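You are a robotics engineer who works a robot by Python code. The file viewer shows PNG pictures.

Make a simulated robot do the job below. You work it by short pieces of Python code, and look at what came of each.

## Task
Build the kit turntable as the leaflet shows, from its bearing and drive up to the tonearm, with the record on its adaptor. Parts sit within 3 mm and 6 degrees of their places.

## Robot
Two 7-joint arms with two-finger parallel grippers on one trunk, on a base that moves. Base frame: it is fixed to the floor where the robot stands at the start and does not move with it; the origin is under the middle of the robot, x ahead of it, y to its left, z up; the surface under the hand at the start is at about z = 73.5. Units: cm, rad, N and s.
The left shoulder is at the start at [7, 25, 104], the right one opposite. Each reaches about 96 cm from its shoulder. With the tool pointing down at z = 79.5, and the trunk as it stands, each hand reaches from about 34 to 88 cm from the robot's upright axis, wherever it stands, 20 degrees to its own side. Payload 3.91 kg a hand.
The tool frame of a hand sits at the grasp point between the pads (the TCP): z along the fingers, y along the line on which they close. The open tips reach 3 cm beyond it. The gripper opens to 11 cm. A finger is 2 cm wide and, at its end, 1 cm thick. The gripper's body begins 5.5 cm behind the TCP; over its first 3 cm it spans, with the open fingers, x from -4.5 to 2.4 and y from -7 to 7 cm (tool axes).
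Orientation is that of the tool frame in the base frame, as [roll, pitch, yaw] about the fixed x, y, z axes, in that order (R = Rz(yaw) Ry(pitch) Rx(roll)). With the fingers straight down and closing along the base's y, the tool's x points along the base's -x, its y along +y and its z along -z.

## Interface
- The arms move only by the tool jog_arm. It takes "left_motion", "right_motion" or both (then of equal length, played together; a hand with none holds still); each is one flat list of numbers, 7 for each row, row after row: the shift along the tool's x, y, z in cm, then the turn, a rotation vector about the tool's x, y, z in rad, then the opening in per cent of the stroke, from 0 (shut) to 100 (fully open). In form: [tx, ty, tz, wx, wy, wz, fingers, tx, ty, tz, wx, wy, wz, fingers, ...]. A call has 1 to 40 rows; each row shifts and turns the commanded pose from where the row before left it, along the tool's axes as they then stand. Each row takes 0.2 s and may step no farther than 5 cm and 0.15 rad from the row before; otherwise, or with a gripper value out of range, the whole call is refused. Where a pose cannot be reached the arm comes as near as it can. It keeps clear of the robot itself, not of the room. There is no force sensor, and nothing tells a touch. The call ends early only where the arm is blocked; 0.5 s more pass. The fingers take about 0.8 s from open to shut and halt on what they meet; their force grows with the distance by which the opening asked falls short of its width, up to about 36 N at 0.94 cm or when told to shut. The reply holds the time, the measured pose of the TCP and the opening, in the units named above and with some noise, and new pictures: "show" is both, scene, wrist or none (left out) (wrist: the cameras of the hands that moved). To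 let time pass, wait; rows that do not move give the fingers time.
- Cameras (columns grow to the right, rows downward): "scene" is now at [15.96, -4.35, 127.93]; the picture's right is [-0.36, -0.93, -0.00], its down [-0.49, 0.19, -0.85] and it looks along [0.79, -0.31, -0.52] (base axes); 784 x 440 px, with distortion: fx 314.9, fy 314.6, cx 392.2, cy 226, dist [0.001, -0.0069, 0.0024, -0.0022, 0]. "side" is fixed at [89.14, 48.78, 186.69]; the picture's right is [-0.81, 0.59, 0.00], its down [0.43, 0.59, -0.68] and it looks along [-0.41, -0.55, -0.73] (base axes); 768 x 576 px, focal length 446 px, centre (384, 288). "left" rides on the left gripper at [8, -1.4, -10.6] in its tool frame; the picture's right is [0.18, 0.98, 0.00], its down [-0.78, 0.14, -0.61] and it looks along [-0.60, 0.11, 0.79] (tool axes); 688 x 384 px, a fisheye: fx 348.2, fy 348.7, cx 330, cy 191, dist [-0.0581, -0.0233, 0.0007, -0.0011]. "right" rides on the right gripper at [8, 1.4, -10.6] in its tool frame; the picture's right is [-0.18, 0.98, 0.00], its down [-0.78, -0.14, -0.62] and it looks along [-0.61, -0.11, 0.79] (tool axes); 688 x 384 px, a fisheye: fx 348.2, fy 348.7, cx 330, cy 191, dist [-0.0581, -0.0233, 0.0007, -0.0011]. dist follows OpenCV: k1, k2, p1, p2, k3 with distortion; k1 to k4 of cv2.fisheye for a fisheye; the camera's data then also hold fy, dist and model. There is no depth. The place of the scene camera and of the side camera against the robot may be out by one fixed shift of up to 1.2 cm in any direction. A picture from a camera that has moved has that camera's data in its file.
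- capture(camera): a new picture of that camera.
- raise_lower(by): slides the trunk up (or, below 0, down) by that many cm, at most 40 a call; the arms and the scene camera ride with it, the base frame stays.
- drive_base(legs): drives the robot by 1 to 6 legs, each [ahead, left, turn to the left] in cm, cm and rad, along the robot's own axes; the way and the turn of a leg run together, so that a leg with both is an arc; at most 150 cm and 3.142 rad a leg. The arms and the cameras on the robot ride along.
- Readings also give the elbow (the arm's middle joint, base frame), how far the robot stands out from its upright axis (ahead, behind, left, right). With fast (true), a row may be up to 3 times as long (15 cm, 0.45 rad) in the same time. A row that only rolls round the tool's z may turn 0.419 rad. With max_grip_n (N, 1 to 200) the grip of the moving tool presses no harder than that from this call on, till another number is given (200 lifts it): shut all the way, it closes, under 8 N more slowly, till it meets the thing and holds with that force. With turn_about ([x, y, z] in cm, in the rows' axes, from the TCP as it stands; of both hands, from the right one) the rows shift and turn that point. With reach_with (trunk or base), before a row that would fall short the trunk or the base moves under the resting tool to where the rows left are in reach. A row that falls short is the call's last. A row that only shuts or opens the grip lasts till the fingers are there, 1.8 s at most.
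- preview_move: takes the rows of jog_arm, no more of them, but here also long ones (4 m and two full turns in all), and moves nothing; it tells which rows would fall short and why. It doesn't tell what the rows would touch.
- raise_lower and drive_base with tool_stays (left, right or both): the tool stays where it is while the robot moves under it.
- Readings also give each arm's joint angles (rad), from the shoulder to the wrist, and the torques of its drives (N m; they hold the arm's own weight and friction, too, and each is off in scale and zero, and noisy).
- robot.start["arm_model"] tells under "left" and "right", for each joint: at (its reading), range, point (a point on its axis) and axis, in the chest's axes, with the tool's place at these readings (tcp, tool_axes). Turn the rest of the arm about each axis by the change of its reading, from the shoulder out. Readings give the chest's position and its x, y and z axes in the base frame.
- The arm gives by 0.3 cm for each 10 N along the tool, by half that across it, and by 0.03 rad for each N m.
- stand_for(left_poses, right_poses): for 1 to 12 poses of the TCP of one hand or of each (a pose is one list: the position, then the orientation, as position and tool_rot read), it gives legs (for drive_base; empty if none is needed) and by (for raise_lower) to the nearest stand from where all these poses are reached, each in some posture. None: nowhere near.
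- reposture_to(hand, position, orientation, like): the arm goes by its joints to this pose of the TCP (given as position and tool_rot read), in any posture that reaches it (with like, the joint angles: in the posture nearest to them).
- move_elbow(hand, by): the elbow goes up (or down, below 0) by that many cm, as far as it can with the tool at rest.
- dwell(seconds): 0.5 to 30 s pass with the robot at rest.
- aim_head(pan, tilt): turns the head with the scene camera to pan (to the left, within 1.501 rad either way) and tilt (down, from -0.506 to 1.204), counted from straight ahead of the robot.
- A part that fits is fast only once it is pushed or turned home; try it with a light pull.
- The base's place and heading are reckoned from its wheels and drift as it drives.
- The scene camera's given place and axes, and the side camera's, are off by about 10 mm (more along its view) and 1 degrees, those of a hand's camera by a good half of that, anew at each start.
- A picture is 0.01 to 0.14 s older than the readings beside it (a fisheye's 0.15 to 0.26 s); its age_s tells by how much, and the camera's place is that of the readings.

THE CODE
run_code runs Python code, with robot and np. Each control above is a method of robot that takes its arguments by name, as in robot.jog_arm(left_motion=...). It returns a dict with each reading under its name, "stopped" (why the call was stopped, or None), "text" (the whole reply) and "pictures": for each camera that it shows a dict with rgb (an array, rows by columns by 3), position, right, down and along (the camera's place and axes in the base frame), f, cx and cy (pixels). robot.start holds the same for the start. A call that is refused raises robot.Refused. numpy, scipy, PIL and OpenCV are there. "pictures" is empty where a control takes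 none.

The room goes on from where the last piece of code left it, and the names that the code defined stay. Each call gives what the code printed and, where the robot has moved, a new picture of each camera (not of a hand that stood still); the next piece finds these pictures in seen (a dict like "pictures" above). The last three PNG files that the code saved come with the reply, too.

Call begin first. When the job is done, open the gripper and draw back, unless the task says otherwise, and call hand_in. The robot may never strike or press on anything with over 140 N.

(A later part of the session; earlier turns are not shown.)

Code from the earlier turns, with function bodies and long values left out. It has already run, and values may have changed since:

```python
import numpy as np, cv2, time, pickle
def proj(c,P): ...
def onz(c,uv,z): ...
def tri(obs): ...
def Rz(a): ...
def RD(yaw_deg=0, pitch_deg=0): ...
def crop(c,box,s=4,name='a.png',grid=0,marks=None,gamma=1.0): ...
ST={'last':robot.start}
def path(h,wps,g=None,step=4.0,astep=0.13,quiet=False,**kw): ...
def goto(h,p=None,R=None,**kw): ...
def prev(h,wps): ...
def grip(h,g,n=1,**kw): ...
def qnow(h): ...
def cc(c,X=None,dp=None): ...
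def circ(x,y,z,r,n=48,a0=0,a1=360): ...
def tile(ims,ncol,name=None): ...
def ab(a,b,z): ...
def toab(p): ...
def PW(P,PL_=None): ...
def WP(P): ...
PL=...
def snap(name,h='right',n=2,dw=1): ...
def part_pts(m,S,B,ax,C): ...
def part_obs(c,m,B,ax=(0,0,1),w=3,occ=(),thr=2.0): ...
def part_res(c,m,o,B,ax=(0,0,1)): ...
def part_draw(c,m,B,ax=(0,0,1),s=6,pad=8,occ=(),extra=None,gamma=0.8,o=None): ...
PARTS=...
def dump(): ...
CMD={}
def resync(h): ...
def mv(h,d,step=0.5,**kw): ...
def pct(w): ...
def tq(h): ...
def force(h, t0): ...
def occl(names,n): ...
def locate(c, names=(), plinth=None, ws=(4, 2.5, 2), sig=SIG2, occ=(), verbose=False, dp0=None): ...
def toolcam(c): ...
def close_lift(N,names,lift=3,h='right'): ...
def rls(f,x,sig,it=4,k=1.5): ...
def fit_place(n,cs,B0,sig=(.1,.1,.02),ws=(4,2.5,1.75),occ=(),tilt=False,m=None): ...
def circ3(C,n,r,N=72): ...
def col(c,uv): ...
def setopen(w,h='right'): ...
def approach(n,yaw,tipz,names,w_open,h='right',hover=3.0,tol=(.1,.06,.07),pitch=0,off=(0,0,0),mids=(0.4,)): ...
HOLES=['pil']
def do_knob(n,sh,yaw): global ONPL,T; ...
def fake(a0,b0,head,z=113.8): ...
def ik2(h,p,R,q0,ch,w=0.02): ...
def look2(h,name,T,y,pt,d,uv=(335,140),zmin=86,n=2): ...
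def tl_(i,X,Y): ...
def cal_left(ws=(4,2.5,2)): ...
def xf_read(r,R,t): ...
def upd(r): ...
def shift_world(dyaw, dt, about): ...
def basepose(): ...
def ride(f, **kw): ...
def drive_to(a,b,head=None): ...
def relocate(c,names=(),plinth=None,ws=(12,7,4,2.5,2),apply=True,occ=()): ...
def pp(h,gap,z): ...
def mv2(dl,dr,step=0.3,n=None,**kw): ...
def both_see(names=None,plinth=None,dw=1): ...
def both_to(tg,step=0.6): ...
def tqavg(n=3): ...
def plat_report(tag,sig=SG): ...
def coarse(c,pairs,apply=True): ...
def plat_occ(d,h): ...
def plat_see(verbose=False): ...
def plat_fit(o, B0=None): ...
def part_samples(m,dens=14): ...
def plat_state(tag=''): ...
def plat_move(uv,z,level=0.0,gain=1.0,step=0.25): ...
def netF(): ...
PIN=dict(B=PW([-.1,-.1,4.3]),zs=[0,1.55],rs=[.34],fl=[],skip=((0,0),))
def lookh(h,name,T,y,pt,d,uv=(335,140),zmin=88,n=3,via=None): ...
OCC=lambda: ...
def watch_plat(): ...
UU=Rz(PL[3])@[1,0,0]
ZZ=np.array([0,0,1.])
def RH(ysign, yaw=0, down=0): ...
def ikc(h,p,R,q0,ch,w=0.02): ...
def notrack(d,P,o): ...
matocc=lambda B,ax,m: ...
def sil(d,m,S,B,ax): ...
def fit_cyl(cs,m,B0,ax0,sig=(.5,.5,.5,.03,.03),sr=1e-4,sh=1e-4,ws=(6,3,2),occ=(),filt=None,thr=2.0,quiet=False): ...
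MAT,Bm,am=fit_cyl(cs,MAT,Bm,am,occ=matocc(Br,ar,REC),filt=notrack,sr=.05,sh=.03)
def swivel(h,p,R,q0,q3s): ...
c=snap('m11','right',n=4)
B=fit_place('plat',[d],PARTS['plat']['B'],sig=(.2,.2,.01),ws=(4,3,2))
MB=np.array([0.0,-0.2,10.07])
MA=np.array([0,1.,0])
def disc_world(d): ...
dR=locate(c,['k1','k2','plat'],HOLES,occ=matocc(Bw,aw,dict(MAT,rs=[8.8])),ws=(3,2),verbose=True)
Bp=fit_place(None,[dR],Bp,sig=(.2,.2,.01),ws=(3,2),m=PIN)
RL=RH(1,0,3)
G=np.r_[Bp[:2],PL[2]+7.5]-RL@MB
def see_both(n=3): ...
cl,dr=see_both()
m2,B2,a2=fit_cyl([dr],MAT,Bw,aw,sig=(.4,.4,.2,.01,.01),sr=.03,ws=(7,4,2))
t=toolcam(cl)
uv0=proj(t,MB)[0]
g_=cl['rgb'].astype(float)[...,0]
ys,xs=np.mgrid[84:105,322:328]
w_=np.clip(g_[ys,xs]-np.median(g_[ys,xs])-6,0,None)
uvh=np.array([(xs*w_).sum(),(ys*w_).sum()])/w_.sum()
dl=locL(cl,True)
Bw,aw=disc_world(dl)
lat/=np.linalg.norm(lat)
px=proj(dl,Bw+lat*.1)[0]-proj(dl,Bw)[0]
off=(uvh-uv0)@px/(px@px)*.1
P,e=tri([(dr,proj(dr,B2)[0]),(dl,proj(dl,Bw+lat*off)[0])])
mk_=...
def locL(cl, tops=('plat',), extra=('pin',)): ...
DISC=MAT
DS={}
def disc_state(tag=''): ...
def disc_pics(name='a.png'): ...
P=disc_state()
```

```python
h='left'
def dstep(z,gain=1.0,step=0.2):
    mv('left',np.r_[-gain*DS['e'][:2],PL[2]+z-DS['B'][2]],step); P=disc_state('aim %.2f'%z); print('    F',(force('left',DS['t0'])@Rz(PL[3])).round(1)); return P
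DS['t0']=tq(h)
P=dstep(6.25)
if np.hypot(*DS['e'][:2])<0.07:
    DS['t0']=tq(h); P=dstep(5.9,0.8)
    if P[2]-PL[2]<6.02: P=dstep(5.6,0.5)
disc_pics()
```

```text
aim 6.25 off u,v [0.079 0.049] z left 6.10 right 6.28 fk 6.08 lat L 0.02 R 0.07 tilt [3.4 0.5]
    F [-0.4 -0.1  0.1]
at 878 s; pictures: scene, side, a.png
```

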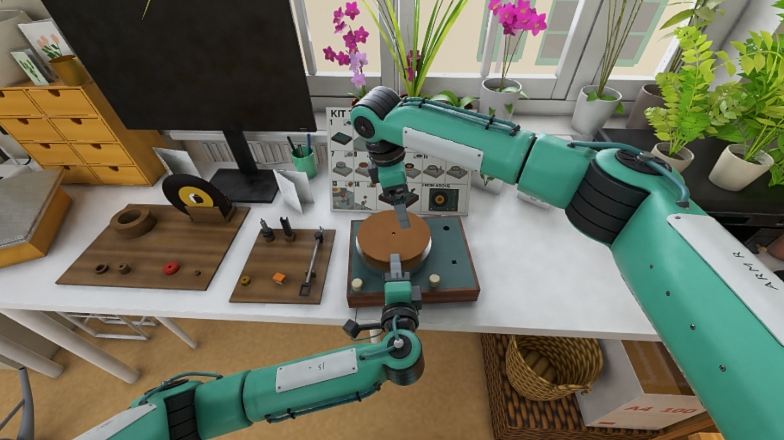

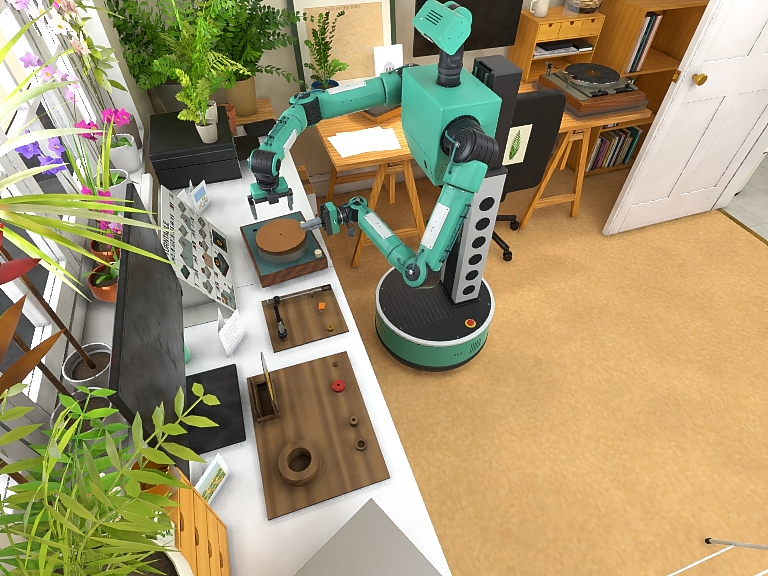

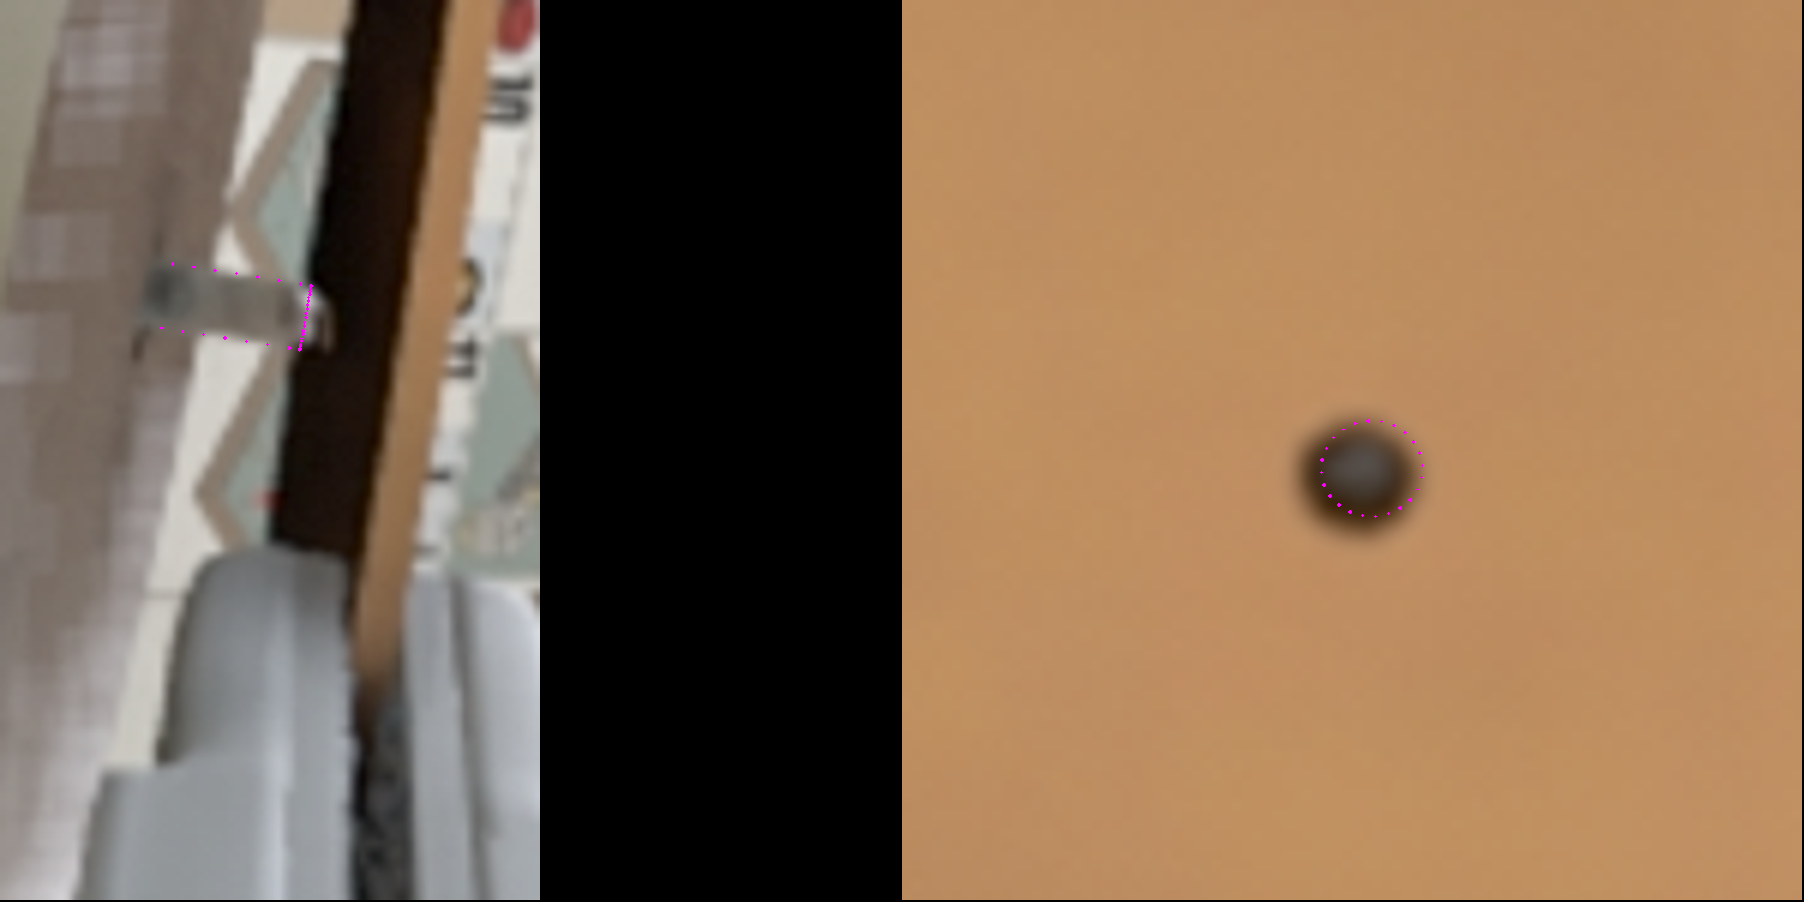

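```python
def disc_state(tag=''):
    cl,dr=see_both(); cl['dp']=np.zeros(6); dl=cc(cl); Bw,aw=disc_world(dl)
    B0=Bw+DS.get('off',np.zeros(3))
    m2,B2,a2=fit_cyl([dr],DISC,B0,aw,sig=(.3,.3,.3,.008,.008),ws=(4,2.5,2),quiet=True); DS['off']=0.5*DS['off']+0.5*(B2-Bw)
    T=PARTS[DS['tgt']]['B']; cl['dp']=np.r_[B2-Bw,0,0,0]; dl=cc(cl)
    e=(B2-T)@Rz(PL[3]); print(tag,'off u,v',e[:2].round(3),'z right %.2f fk %.2f'%(B2[2]-PL[2],Bw[2]-PL[2]),'tilt',np.degrees(a2@Rz(PL[3]))[:2].round(1))
    DS.update(cl=cl,dl=dl,dr=dr,B=B2,ax=a2,e=B2-T); return B2
P=disc_state()
DS['t0']=tq(h); P=dstep(5.95,0.8)
if P[2]-PL[2]<6.05 and np.hypot(*DS['e'][:2])<0.1: P=dstep(5.62,0.5)
disc_pics()
```

```text
off u,v [0.065 0.023] z right 6.28 fk 6.07 tilt [3.2 0.5]
aim 5.95 off u,v [-0.035  0.04 ] z right 6.01 fk 5.92 tilt [3.3 0.4]
    F [0.7 0.1 0.2]
aim 5.62 off u,v [-0.008  0.013] z right 5.64 fk 5.64 tilt [3.1 0.4]
    F [0.3 0.3 0.1]
at 881 s; pictures: scene, left, side, a.png
```

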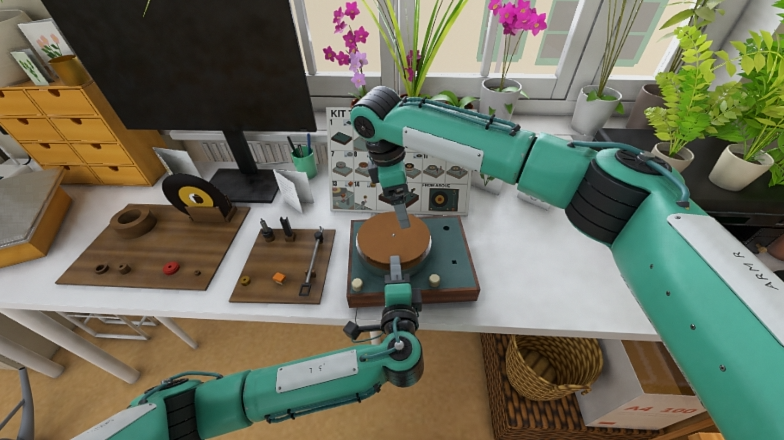

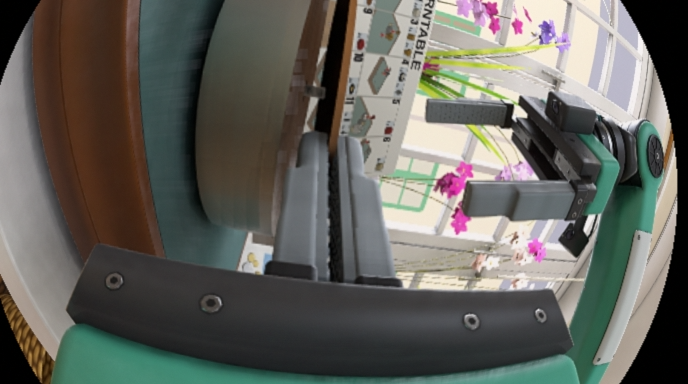

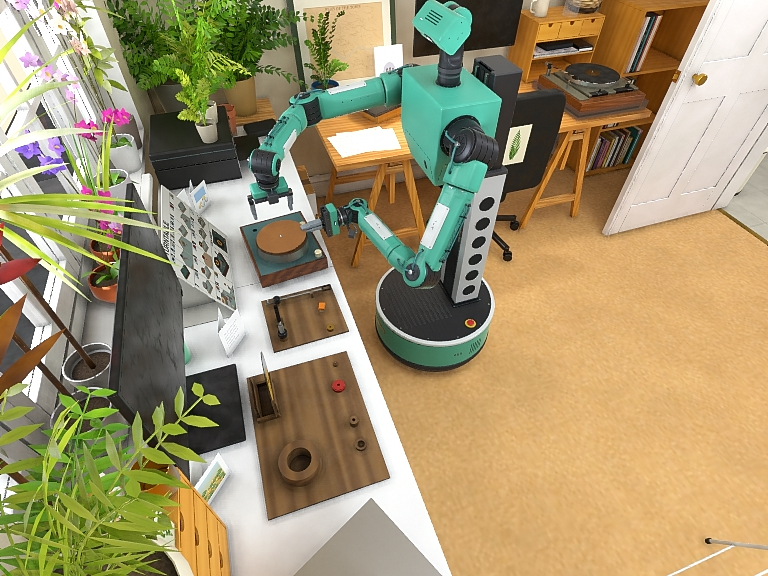

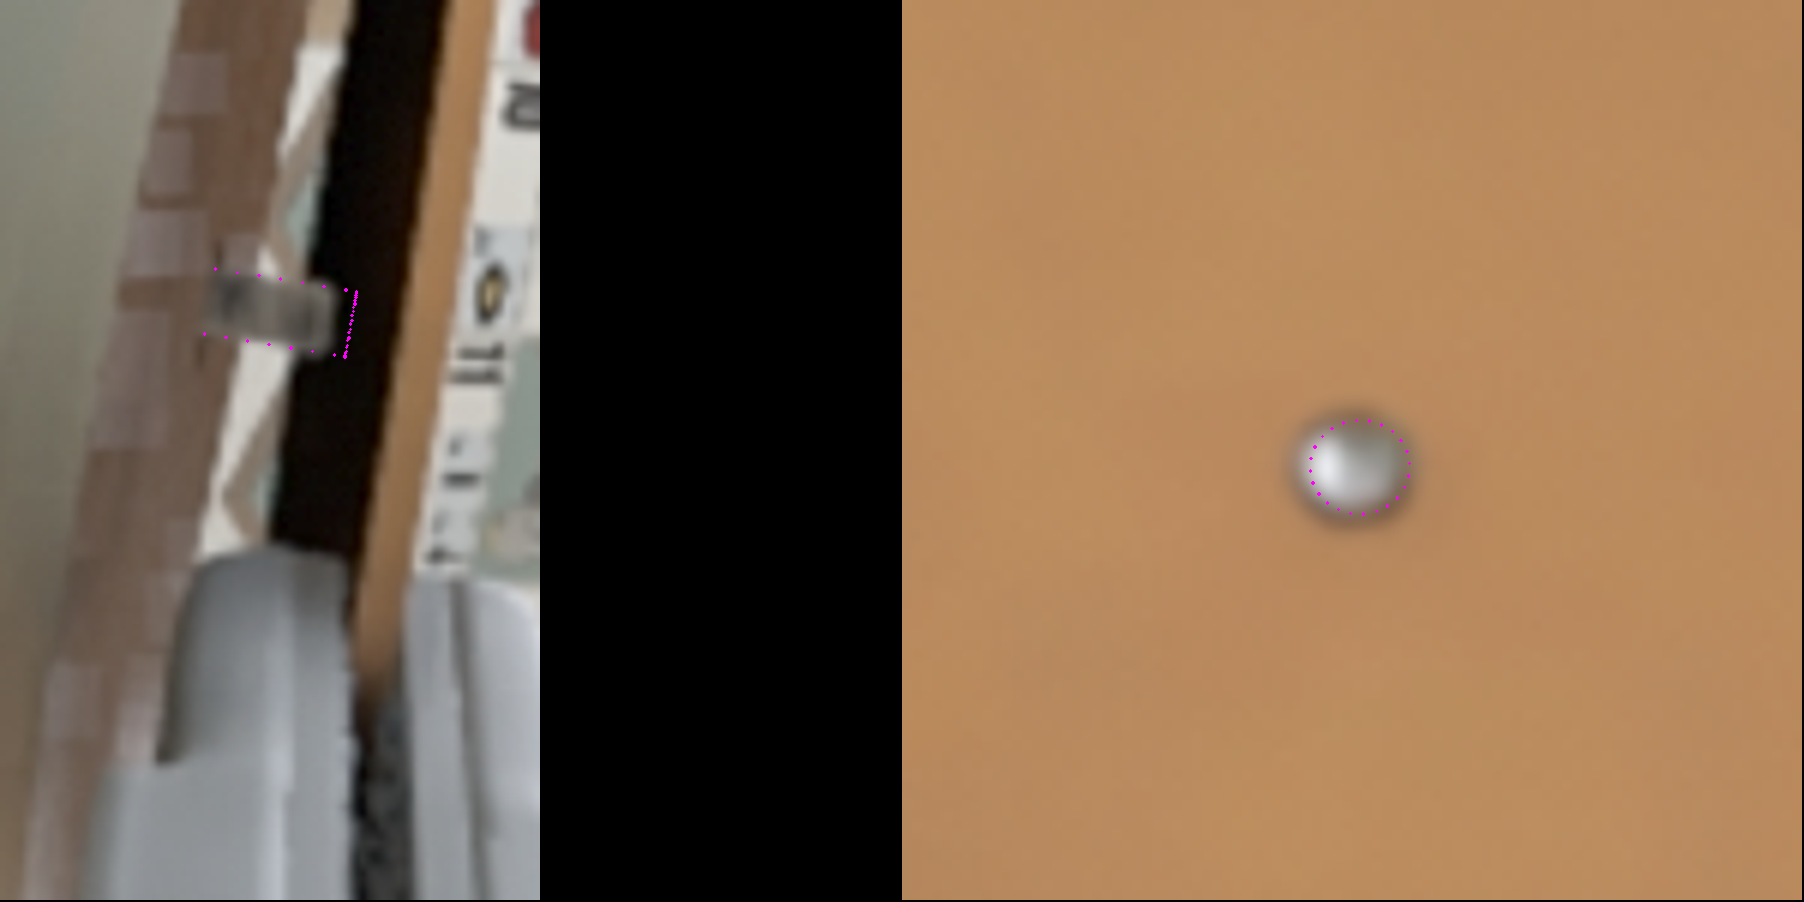

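```python
grip(h,pct(0.8)); upd(robot.dwell(seconds=1)); print('open',ST['last']['left_opening'],'F',(force('left',DS['t0'])@Rz(PL[3])).round(1))
def seat_state(B0,ax0,tag='',sig=(.2,.2,.4,.04,.04),ws=(6,3,2)):
    cl,dr=see_both(); m2,B2,a2=fit_cyl([dr],DISC,B0,ax0,sig=sig,ws=ws,quiet=True)
    print(tag,'centre',WP(B2).round(3),'tilt',np.degrees(a2@Rz(PL[3]))[:2].round(1),'F',(force('left',DS['t0'])@Rz(PL[3])).round(1)); DS.update(dr=dr,B=B2,ax=a2,cl=cl); return crop(cl,(240,20,380,220),4,None,gamma=.7)
ims=[seat_state(DS['B']-[0,0,.4],DS['ax']+UU*.03,'opened')]
if WP(DS['B'])[2]<5.45:
    mv(h,-UU*0.7,0.12); mv(h,-ZZ*0.2,0.1); ims.append(seat_state(DS['B'],DS['ax'],'out 0.7'))
    mv(h,-UU*1.6,0.1); upd(robot.dwell(seconds=1)); ims.append(seat_state(np.r_[DS['B'][:2],PL[2]+4.34],ZZ,'out 2.3'))
tile(ims,3,'a.png'); part_draw(DS['dr'],DISC,DS['B'],DS['ax'],s=3,pad=30).save('b.png')
```

```text
left opening 0.86 at [ 36.369 -66.867  85.91 ]
open 0.86 F [-0.3  0.2 -0. ]
opened centre [0.318 0.077 5.483] tilt [6.2 4.1] F [ 0.1  0.  -0.1]
at 883 s; pictures: scene, left, side, a.png, b.png
```

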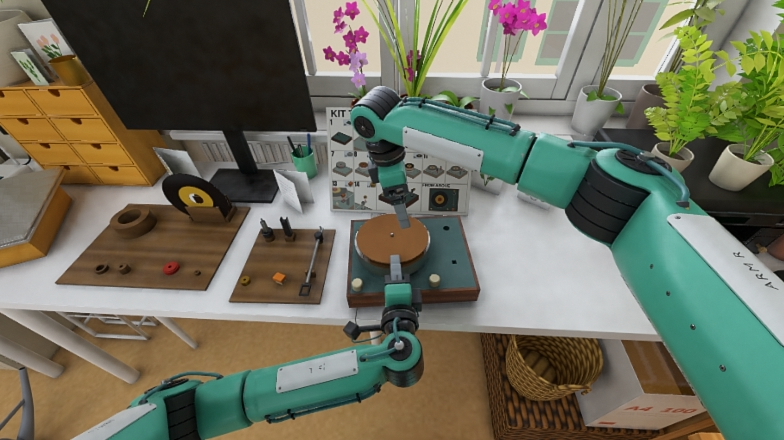

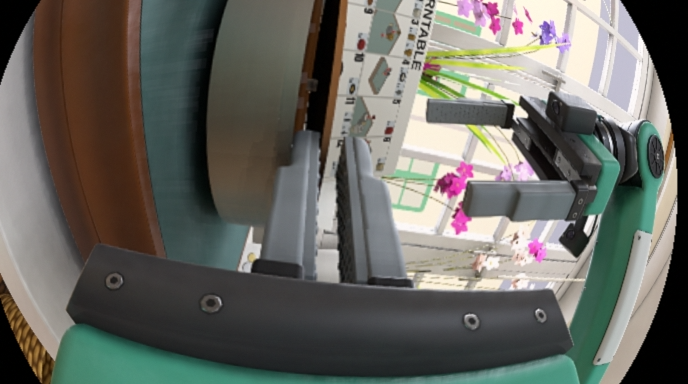

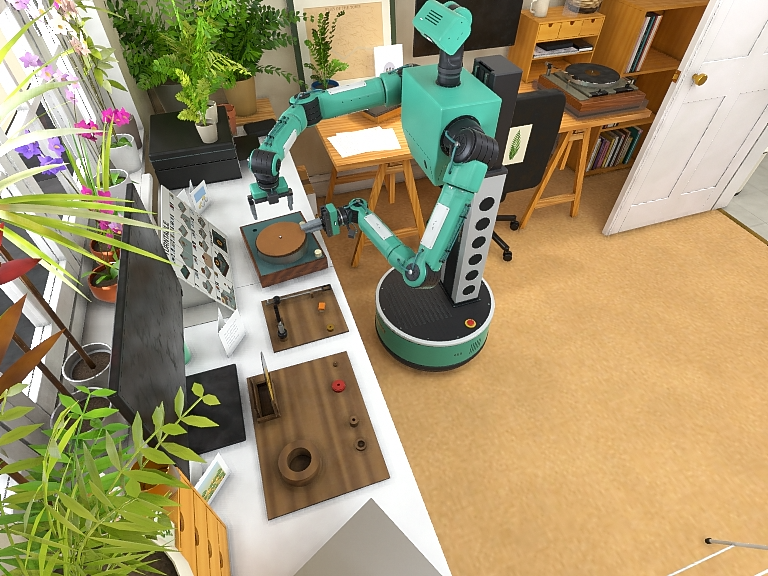

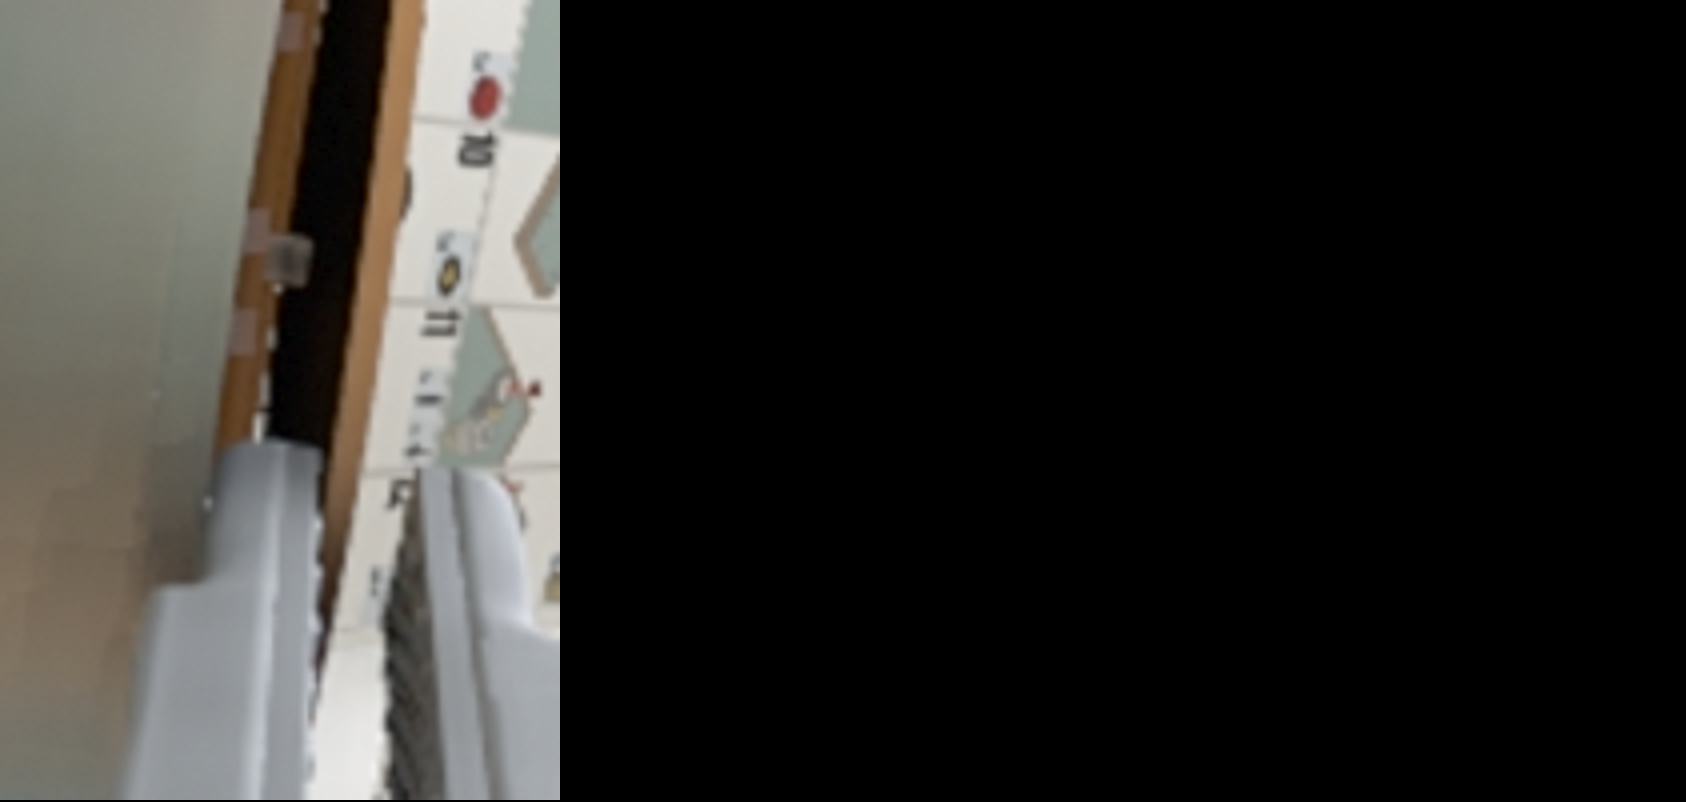

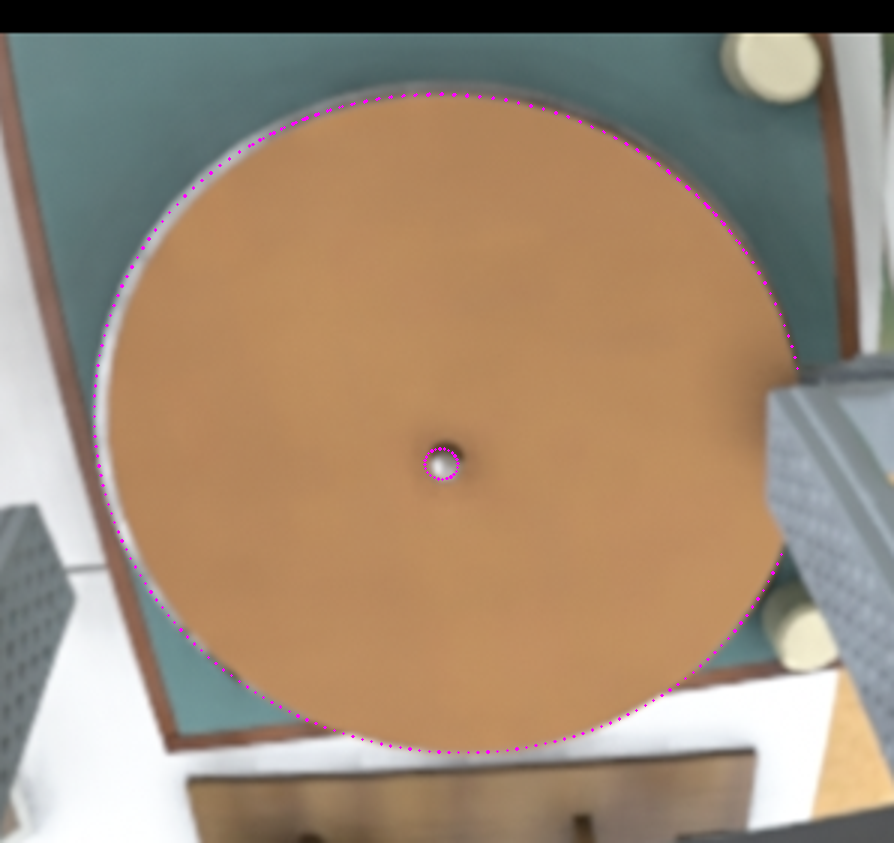

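```python
def matside(d,P,o):
    E,nr=o[1],o[2]; a=col(d,E+nr*2.2); b=col(d,E-nr*2.2)
    br=lambda v:(v[:,0]>v[:,1]*1.2)&(v[:,1]>v[:,2]*1.2)&(v[:,0]>110)
    return br(a)!=br(b)
dr=DS['dr']; m2,B2,a2=fit_cyl([dr],dict(MAT,fl=[]),PW([0.1,0,5.0]),ZZ+UU*.1,sig=(.3,.3,.4,.04,.04),ws=(3,3,2),filt=matside); print('mat',WP(B2),np.degrees(a2@Rz(PL[3]))[:2])
cl=DS['cl']; cl['dp']=np.r_[DS['off'],0,0,0]; dl=cc(cl); m=PARTS['plat']
for nm,cx in [('now',dl),('before',cc(dict(cl),dp=cl['dp']))][:1]:
    B,tl=fit_place('plat',[cx],m['B'],sig=(.1,.1,.03),ws=(12,8,4,2.5),tilt=True); print(nm,WP(B),np.r_[tl,0]@Rz(PL[3]))
ax=np.r_[np.radians(tl),1]
mk_=proj(dl,part_pts(m,part_samples(m,22),B,ax,dl['position'])[0])
crop(cl,(180,0,380,260),4,'a.png',marks=mk_,gamma=.7); part_draw(dr,m2,B2,a2,s=3,pad=30).save('b.png')
```

```text
pts [195] med 0.11
mat [0.174 0.125 4.983] [5.733 0.818]
now [0.381 0.011 1.034] [1.62  0.728 0.   ]
at 883 s; pictures: a.png, b.png
```

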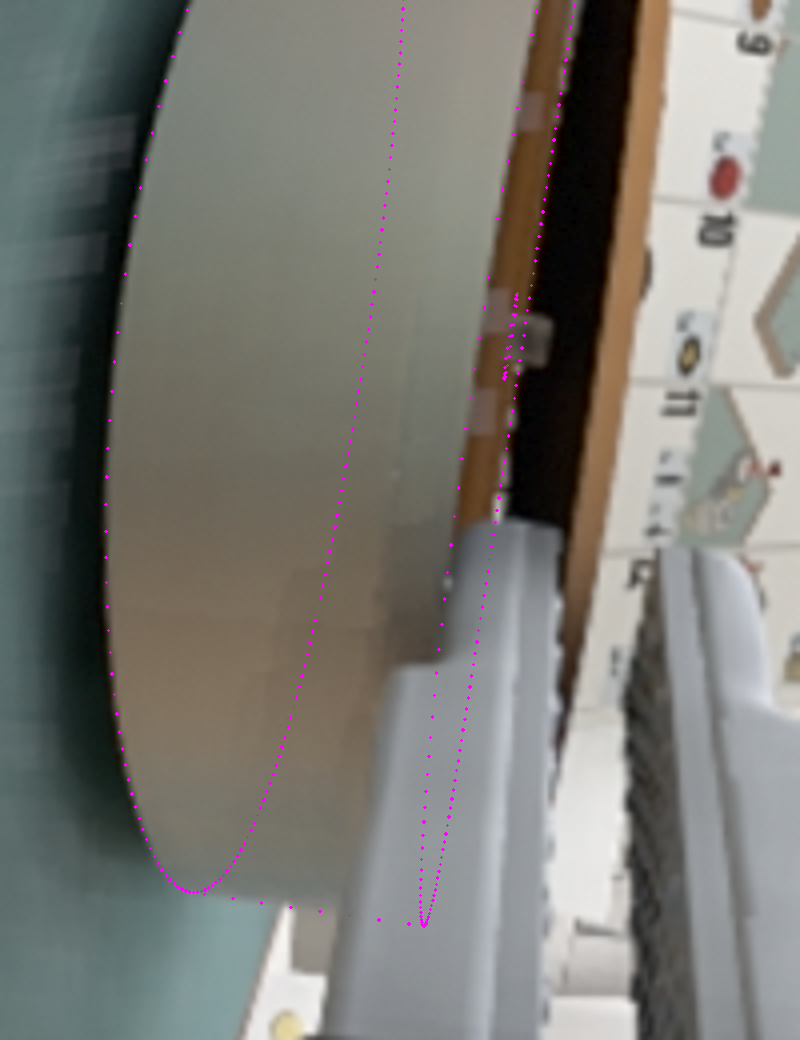

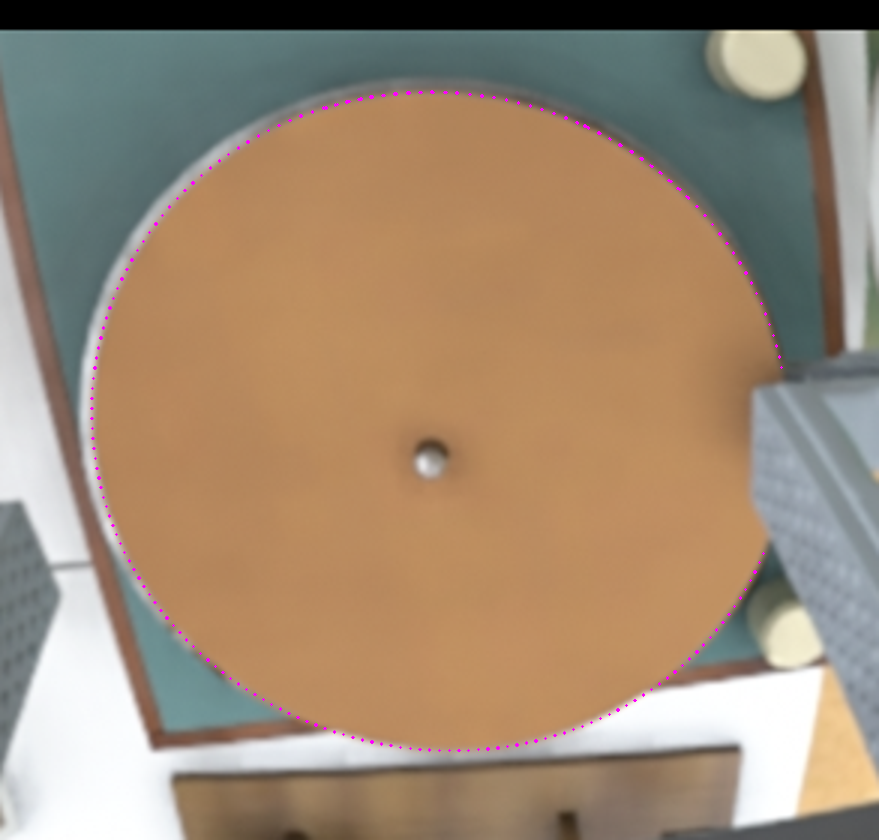

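```python
def seat_state(B0,ax0,tag='',sig=(.3,.3,.4,.04,.04),ws=(4,3,2),filt=None):
    cl,dr=see_both(); m2,B2,a2=fit_cyl([dr],dict(DISC,fl=[]) if DISC is MAT else DISC,B0,ax0,sig=sig,ws=ws,quiet=True,filt=filt or matside)
    print(tag,'centre',WP(B2).round(3),'tilt',np.degrees(a2@Rz(PL[3]))[:2].round(1),'F',(force('left',DS['t0'])@Rz(PL[3])).round(1)); DS.update(dr=dr,B=B2,ax=a2,cl=cl); return crop(cl,(180,20,380,240),3,None,gamma=.7)
tz=CMD[h][1][:,2]; DS['B'],DS['ax']=B2,a2
mv(h,-tz*0.8,0.1); ims=[seat_state(DS['B'],DS['ax'],'out 0.8')]
mv(h,-tz*1.8,0.1); upd(robot.dwell(seconds=1.5)); ims.append(seat_state(np.r_[DS['B'][:2],PL[2]+4.34],ZZ,'out 2.6',ws=(6,4,3,2)))
tile(ims,2,'a.png'); part_draw(DS['dr'],dict(MAT,fl=[]),DS['B'],DS['ax'],s=3,pad=30).save('b.png')
```

```text
out 0.8 centre [0.144 0.123 4.943] tilt [5.4 0.8] F [ 0.1 -0.1 -0.4]
out 2.6 centre [-0.014  0.036  4.455] tilt [ 0.6 -1.4] F [-1.1  0.1 -0.7]
at 892 s; pictures: scene, left, side, a.png, b.png
```

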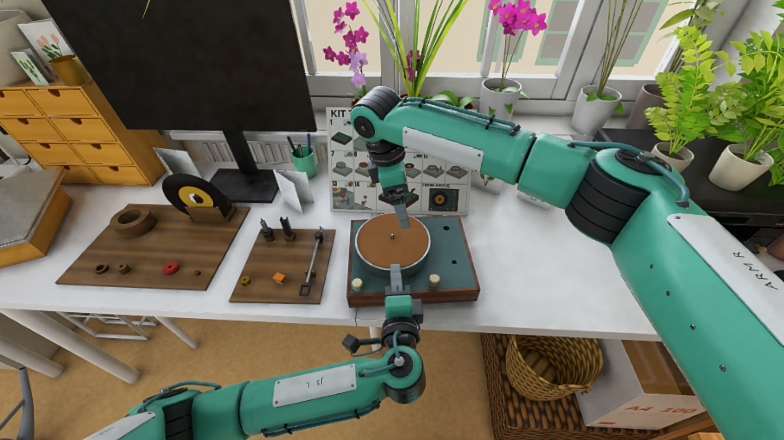

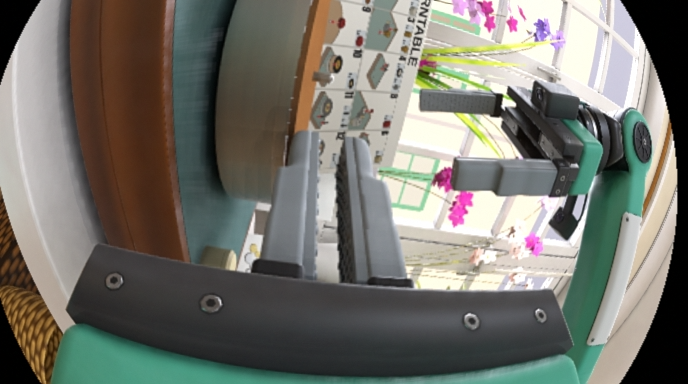

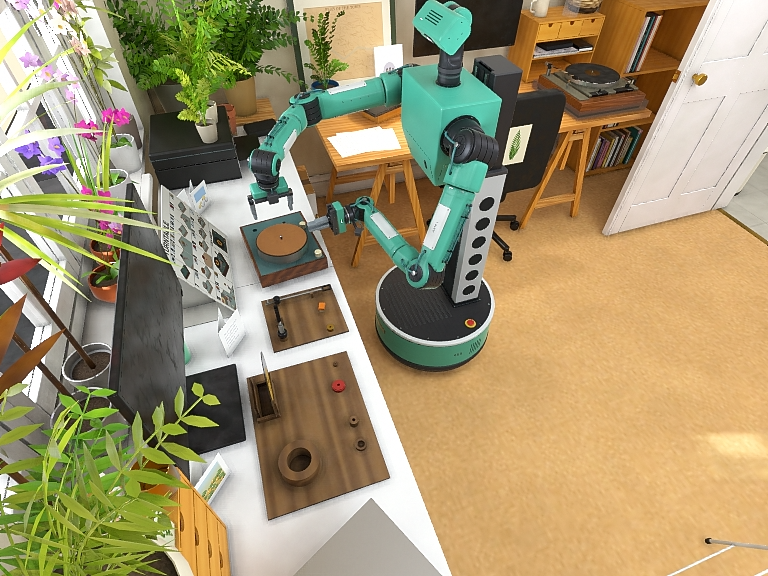

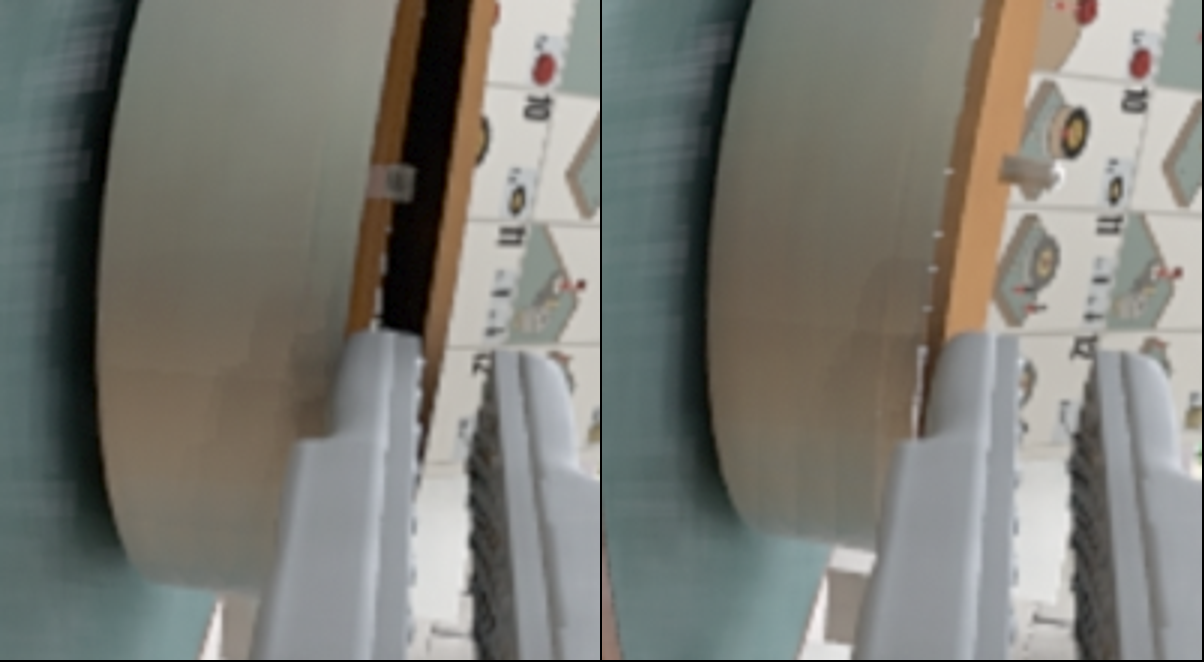

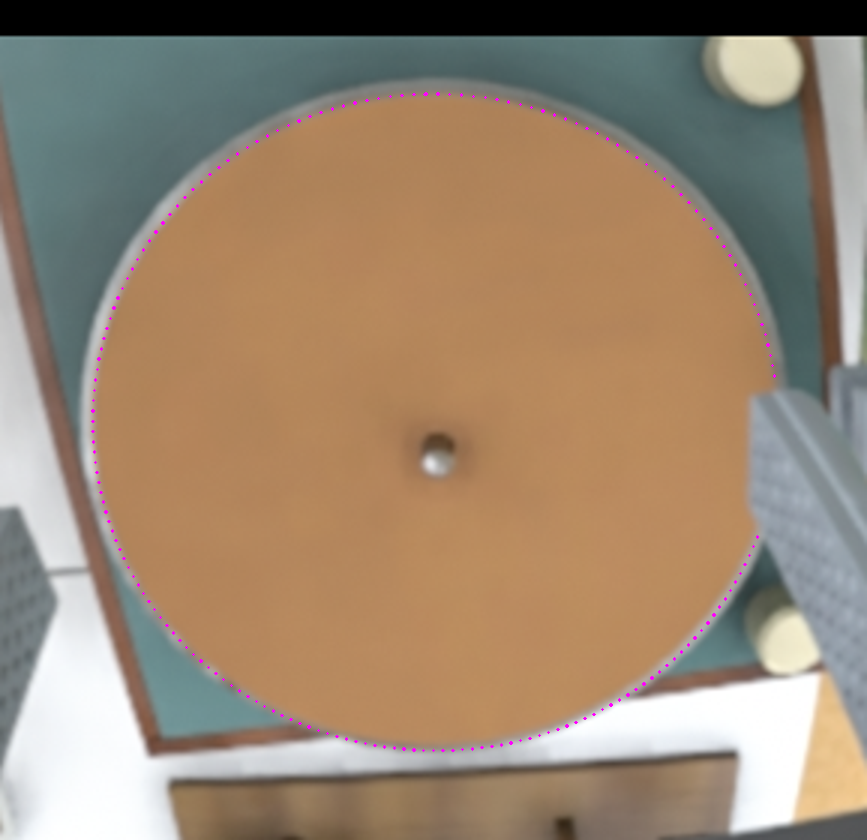

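```python
mv(h,-tz*3,0.5)
cl=snap('m12',h,n=3); cl['dp']=np.r_[DS['off'],0,0,0]; dl=cc(cl); m=PARTS['plat']
B,tl=fit_place('plat',[dl],m['B'],sig=(.1,.1,.03),ws=(8,4,2.5),tilt=True); print('platter by left',WP(B),np.r_[tl,0]@Rz(PL[3]))
PARTS['mat']=dict(MAT,B=PW([0,0.03,4.335]),fl=[]); dump()
path('right',[(PW([0,-14,22]),RD(79,-5)),(ab(58,-80,106),RD(40,0))],step=3)
path('left',[(PW([-16,1,16]),RH(1,0,3)),(PW([-5,2,24]),RH(1,0,3))],step=2.5)
r=upd(robot.move_elbow(hand='left',by=float(122-ST['last']['left_elbow'][2]))); upd(robot.dwell(seconds=.5)); resync('left'); print(qnow('left'))
prev('left',[(ab(60,-38,104),RD(-107.5,0)),(ab(58,0,92),RD(-107.5,0))]);
```

```text
platter by left [0.178 0.108 0.895] [ 0.759 -0.176  0.   ]
right at [ 31.03  -93.769 105.85 ] err [-0.229 -0.031 -0.15 ] deg [ 0.27  0.   -0.23] open 10.99
left at [ 42.137 -65.823 103.66 ] err [0.171 0.214 0.013] deg [ 0.15  0.19 -0.02] open 0.85
[ 1.649  0.347 -2.053  2.07   0.009 -1.803  0.461]
every row is in reach
at 903 s; pictures: scene, right, left, side
```

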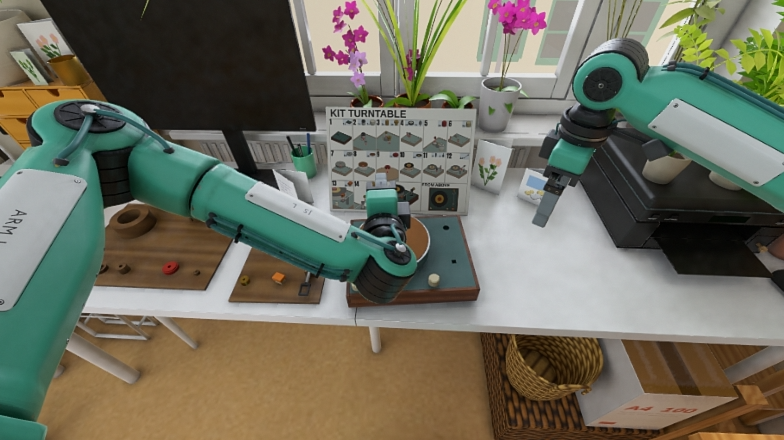

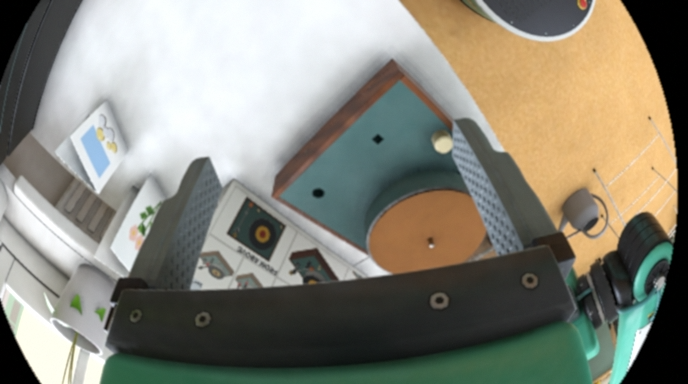

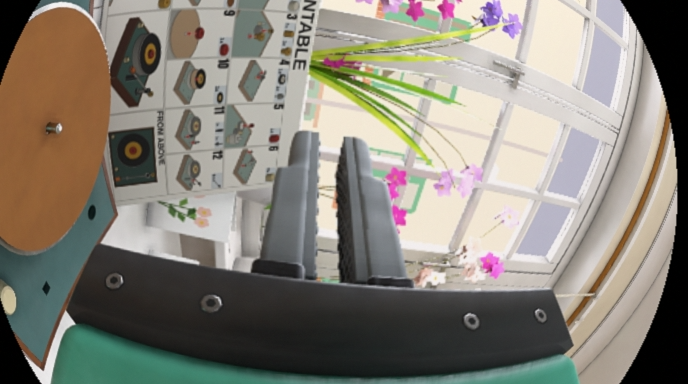

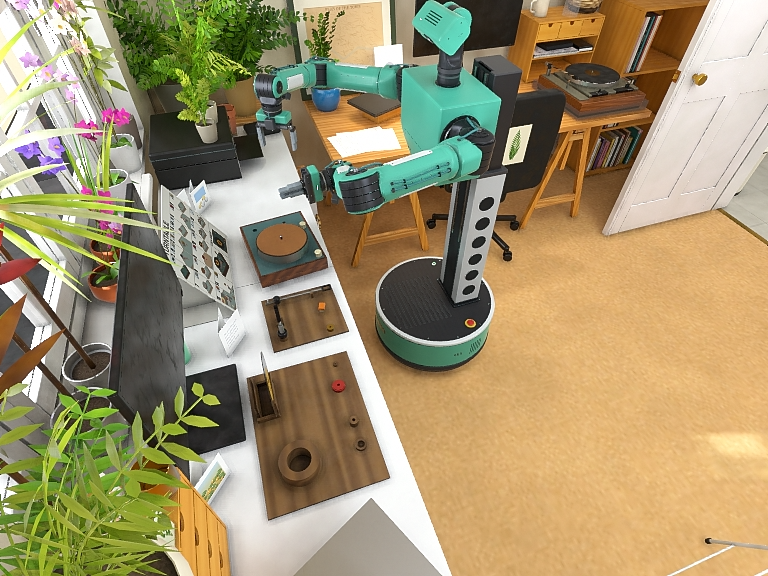

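```python
m=PARTS['adap']; print(toab(m['B']),m['zs'],m['rs'],m['fl'])
path('left',[(ab(60,-38,104),RD(-107.5,0)),(ab(60.3,5.7,96),RD(-107.5,0))],step=3,astep=0.1)
setopen(5.4,'left')
goto('left',m['B']+[0,0,3.04+6],RD(-107.5,0),step=2)
c=snap('a0','left',n=3); d=cc(c)
B=fit_place('adap',[d],m['B'],sig=(.6,.6,.03),ws=(12,7,4,2.5,2)); print('adaptor',toab(B),B-m['B']); 
part_draw(d,m,B,s=8,pad=20).save('a.png')
```

```text
[60.346  5.694 74.301] [0, np.float64(0.8118876701194362), np.float64(1.1910415132412397)] [np.float64(1.830767300371381), np.float64(1.6130412697677912)] [(2, np.float64(0.3657380619522861))]
left at [ 59.17  -13.031  95.95 ] err [-0.053 -0.335 -0.05 ] deg [-0.01 -0.21 -0.11] open 0.85
left opening 5.39 at [ 59.2   -13.062  95.94 ]
left at [ 59.318 -12.745  83.17 ] err [ 0.053 -0.029 -0.171] deg [-0.08 -0.07 -0.11] open 5.39
adaptor [60.606  5.82  74.298] [ 0.286  0.042 -0.004]
at 914 s; pictures: scene, left, side, a.png
```

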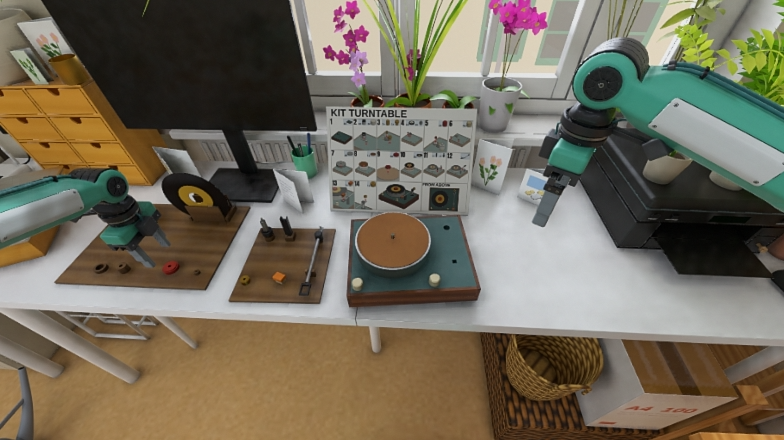

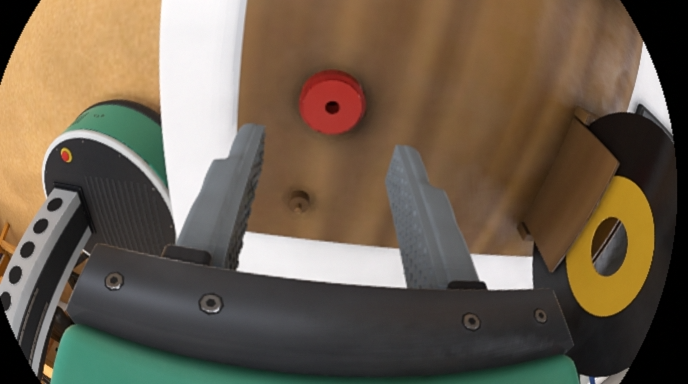

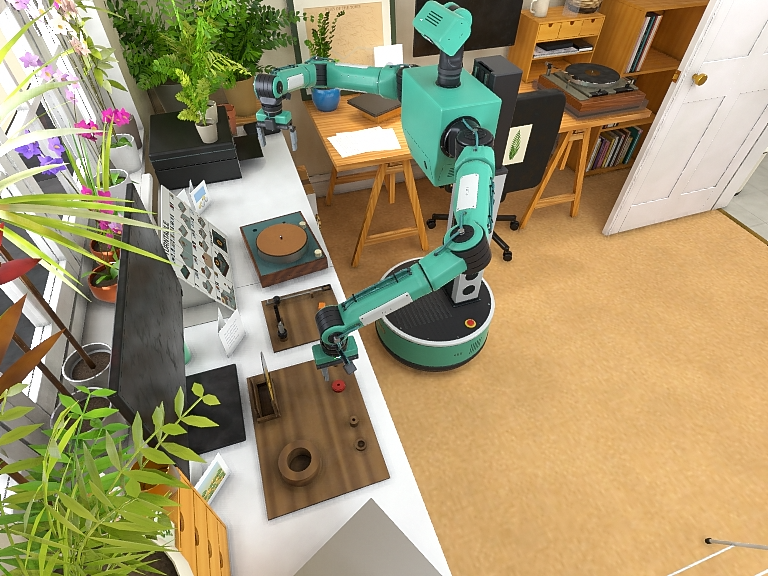

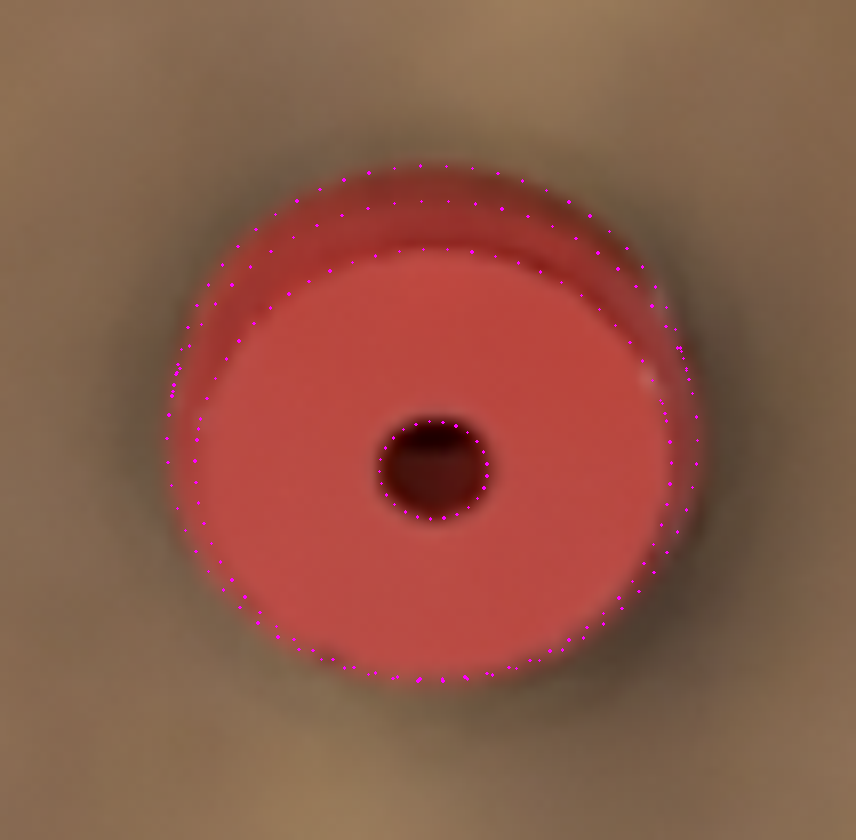

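```python
PARTS['adap']['B']=B
c=approach('adap',-107.5,0.2,['adap'],5.4,h='left',hover=2.5,mids=(0.6,))
ims=close_lift(12,['adap'],lift=3,h='left'); tile(ims,2,'a.png');
```

```text
left opening 5.39 at [ 59.308 -12.745  83.19 ]
  locate dp [-0.028 -0.049 -0.001] [-0.26 -0.01  0.  ] med 0.59 [176] []
hover err [-0.008  0.066 -0.161]
  z 0.6 err [-0.025 -0.038 -0.001] rot [-0.19 -0.1  -0.11]
  z 0 err [-0.065 -0.028  0.017] rot [-0.2  -0.07 -0.11]
left opening 3.62 at [ 59.529 -12.7    77.62 ]
before [0.074 0.02  3.222] closed [ 0.128 -0.036  3.226] [-0.003  0.002 -1.   ] 0.3 open 3.62
lifted [ 0.12  -0.028  3.222] [-0.003  0.002 -1.   ] 0.32 open 3.62
at 924 s; pictures: scene, left, side, a.png
```

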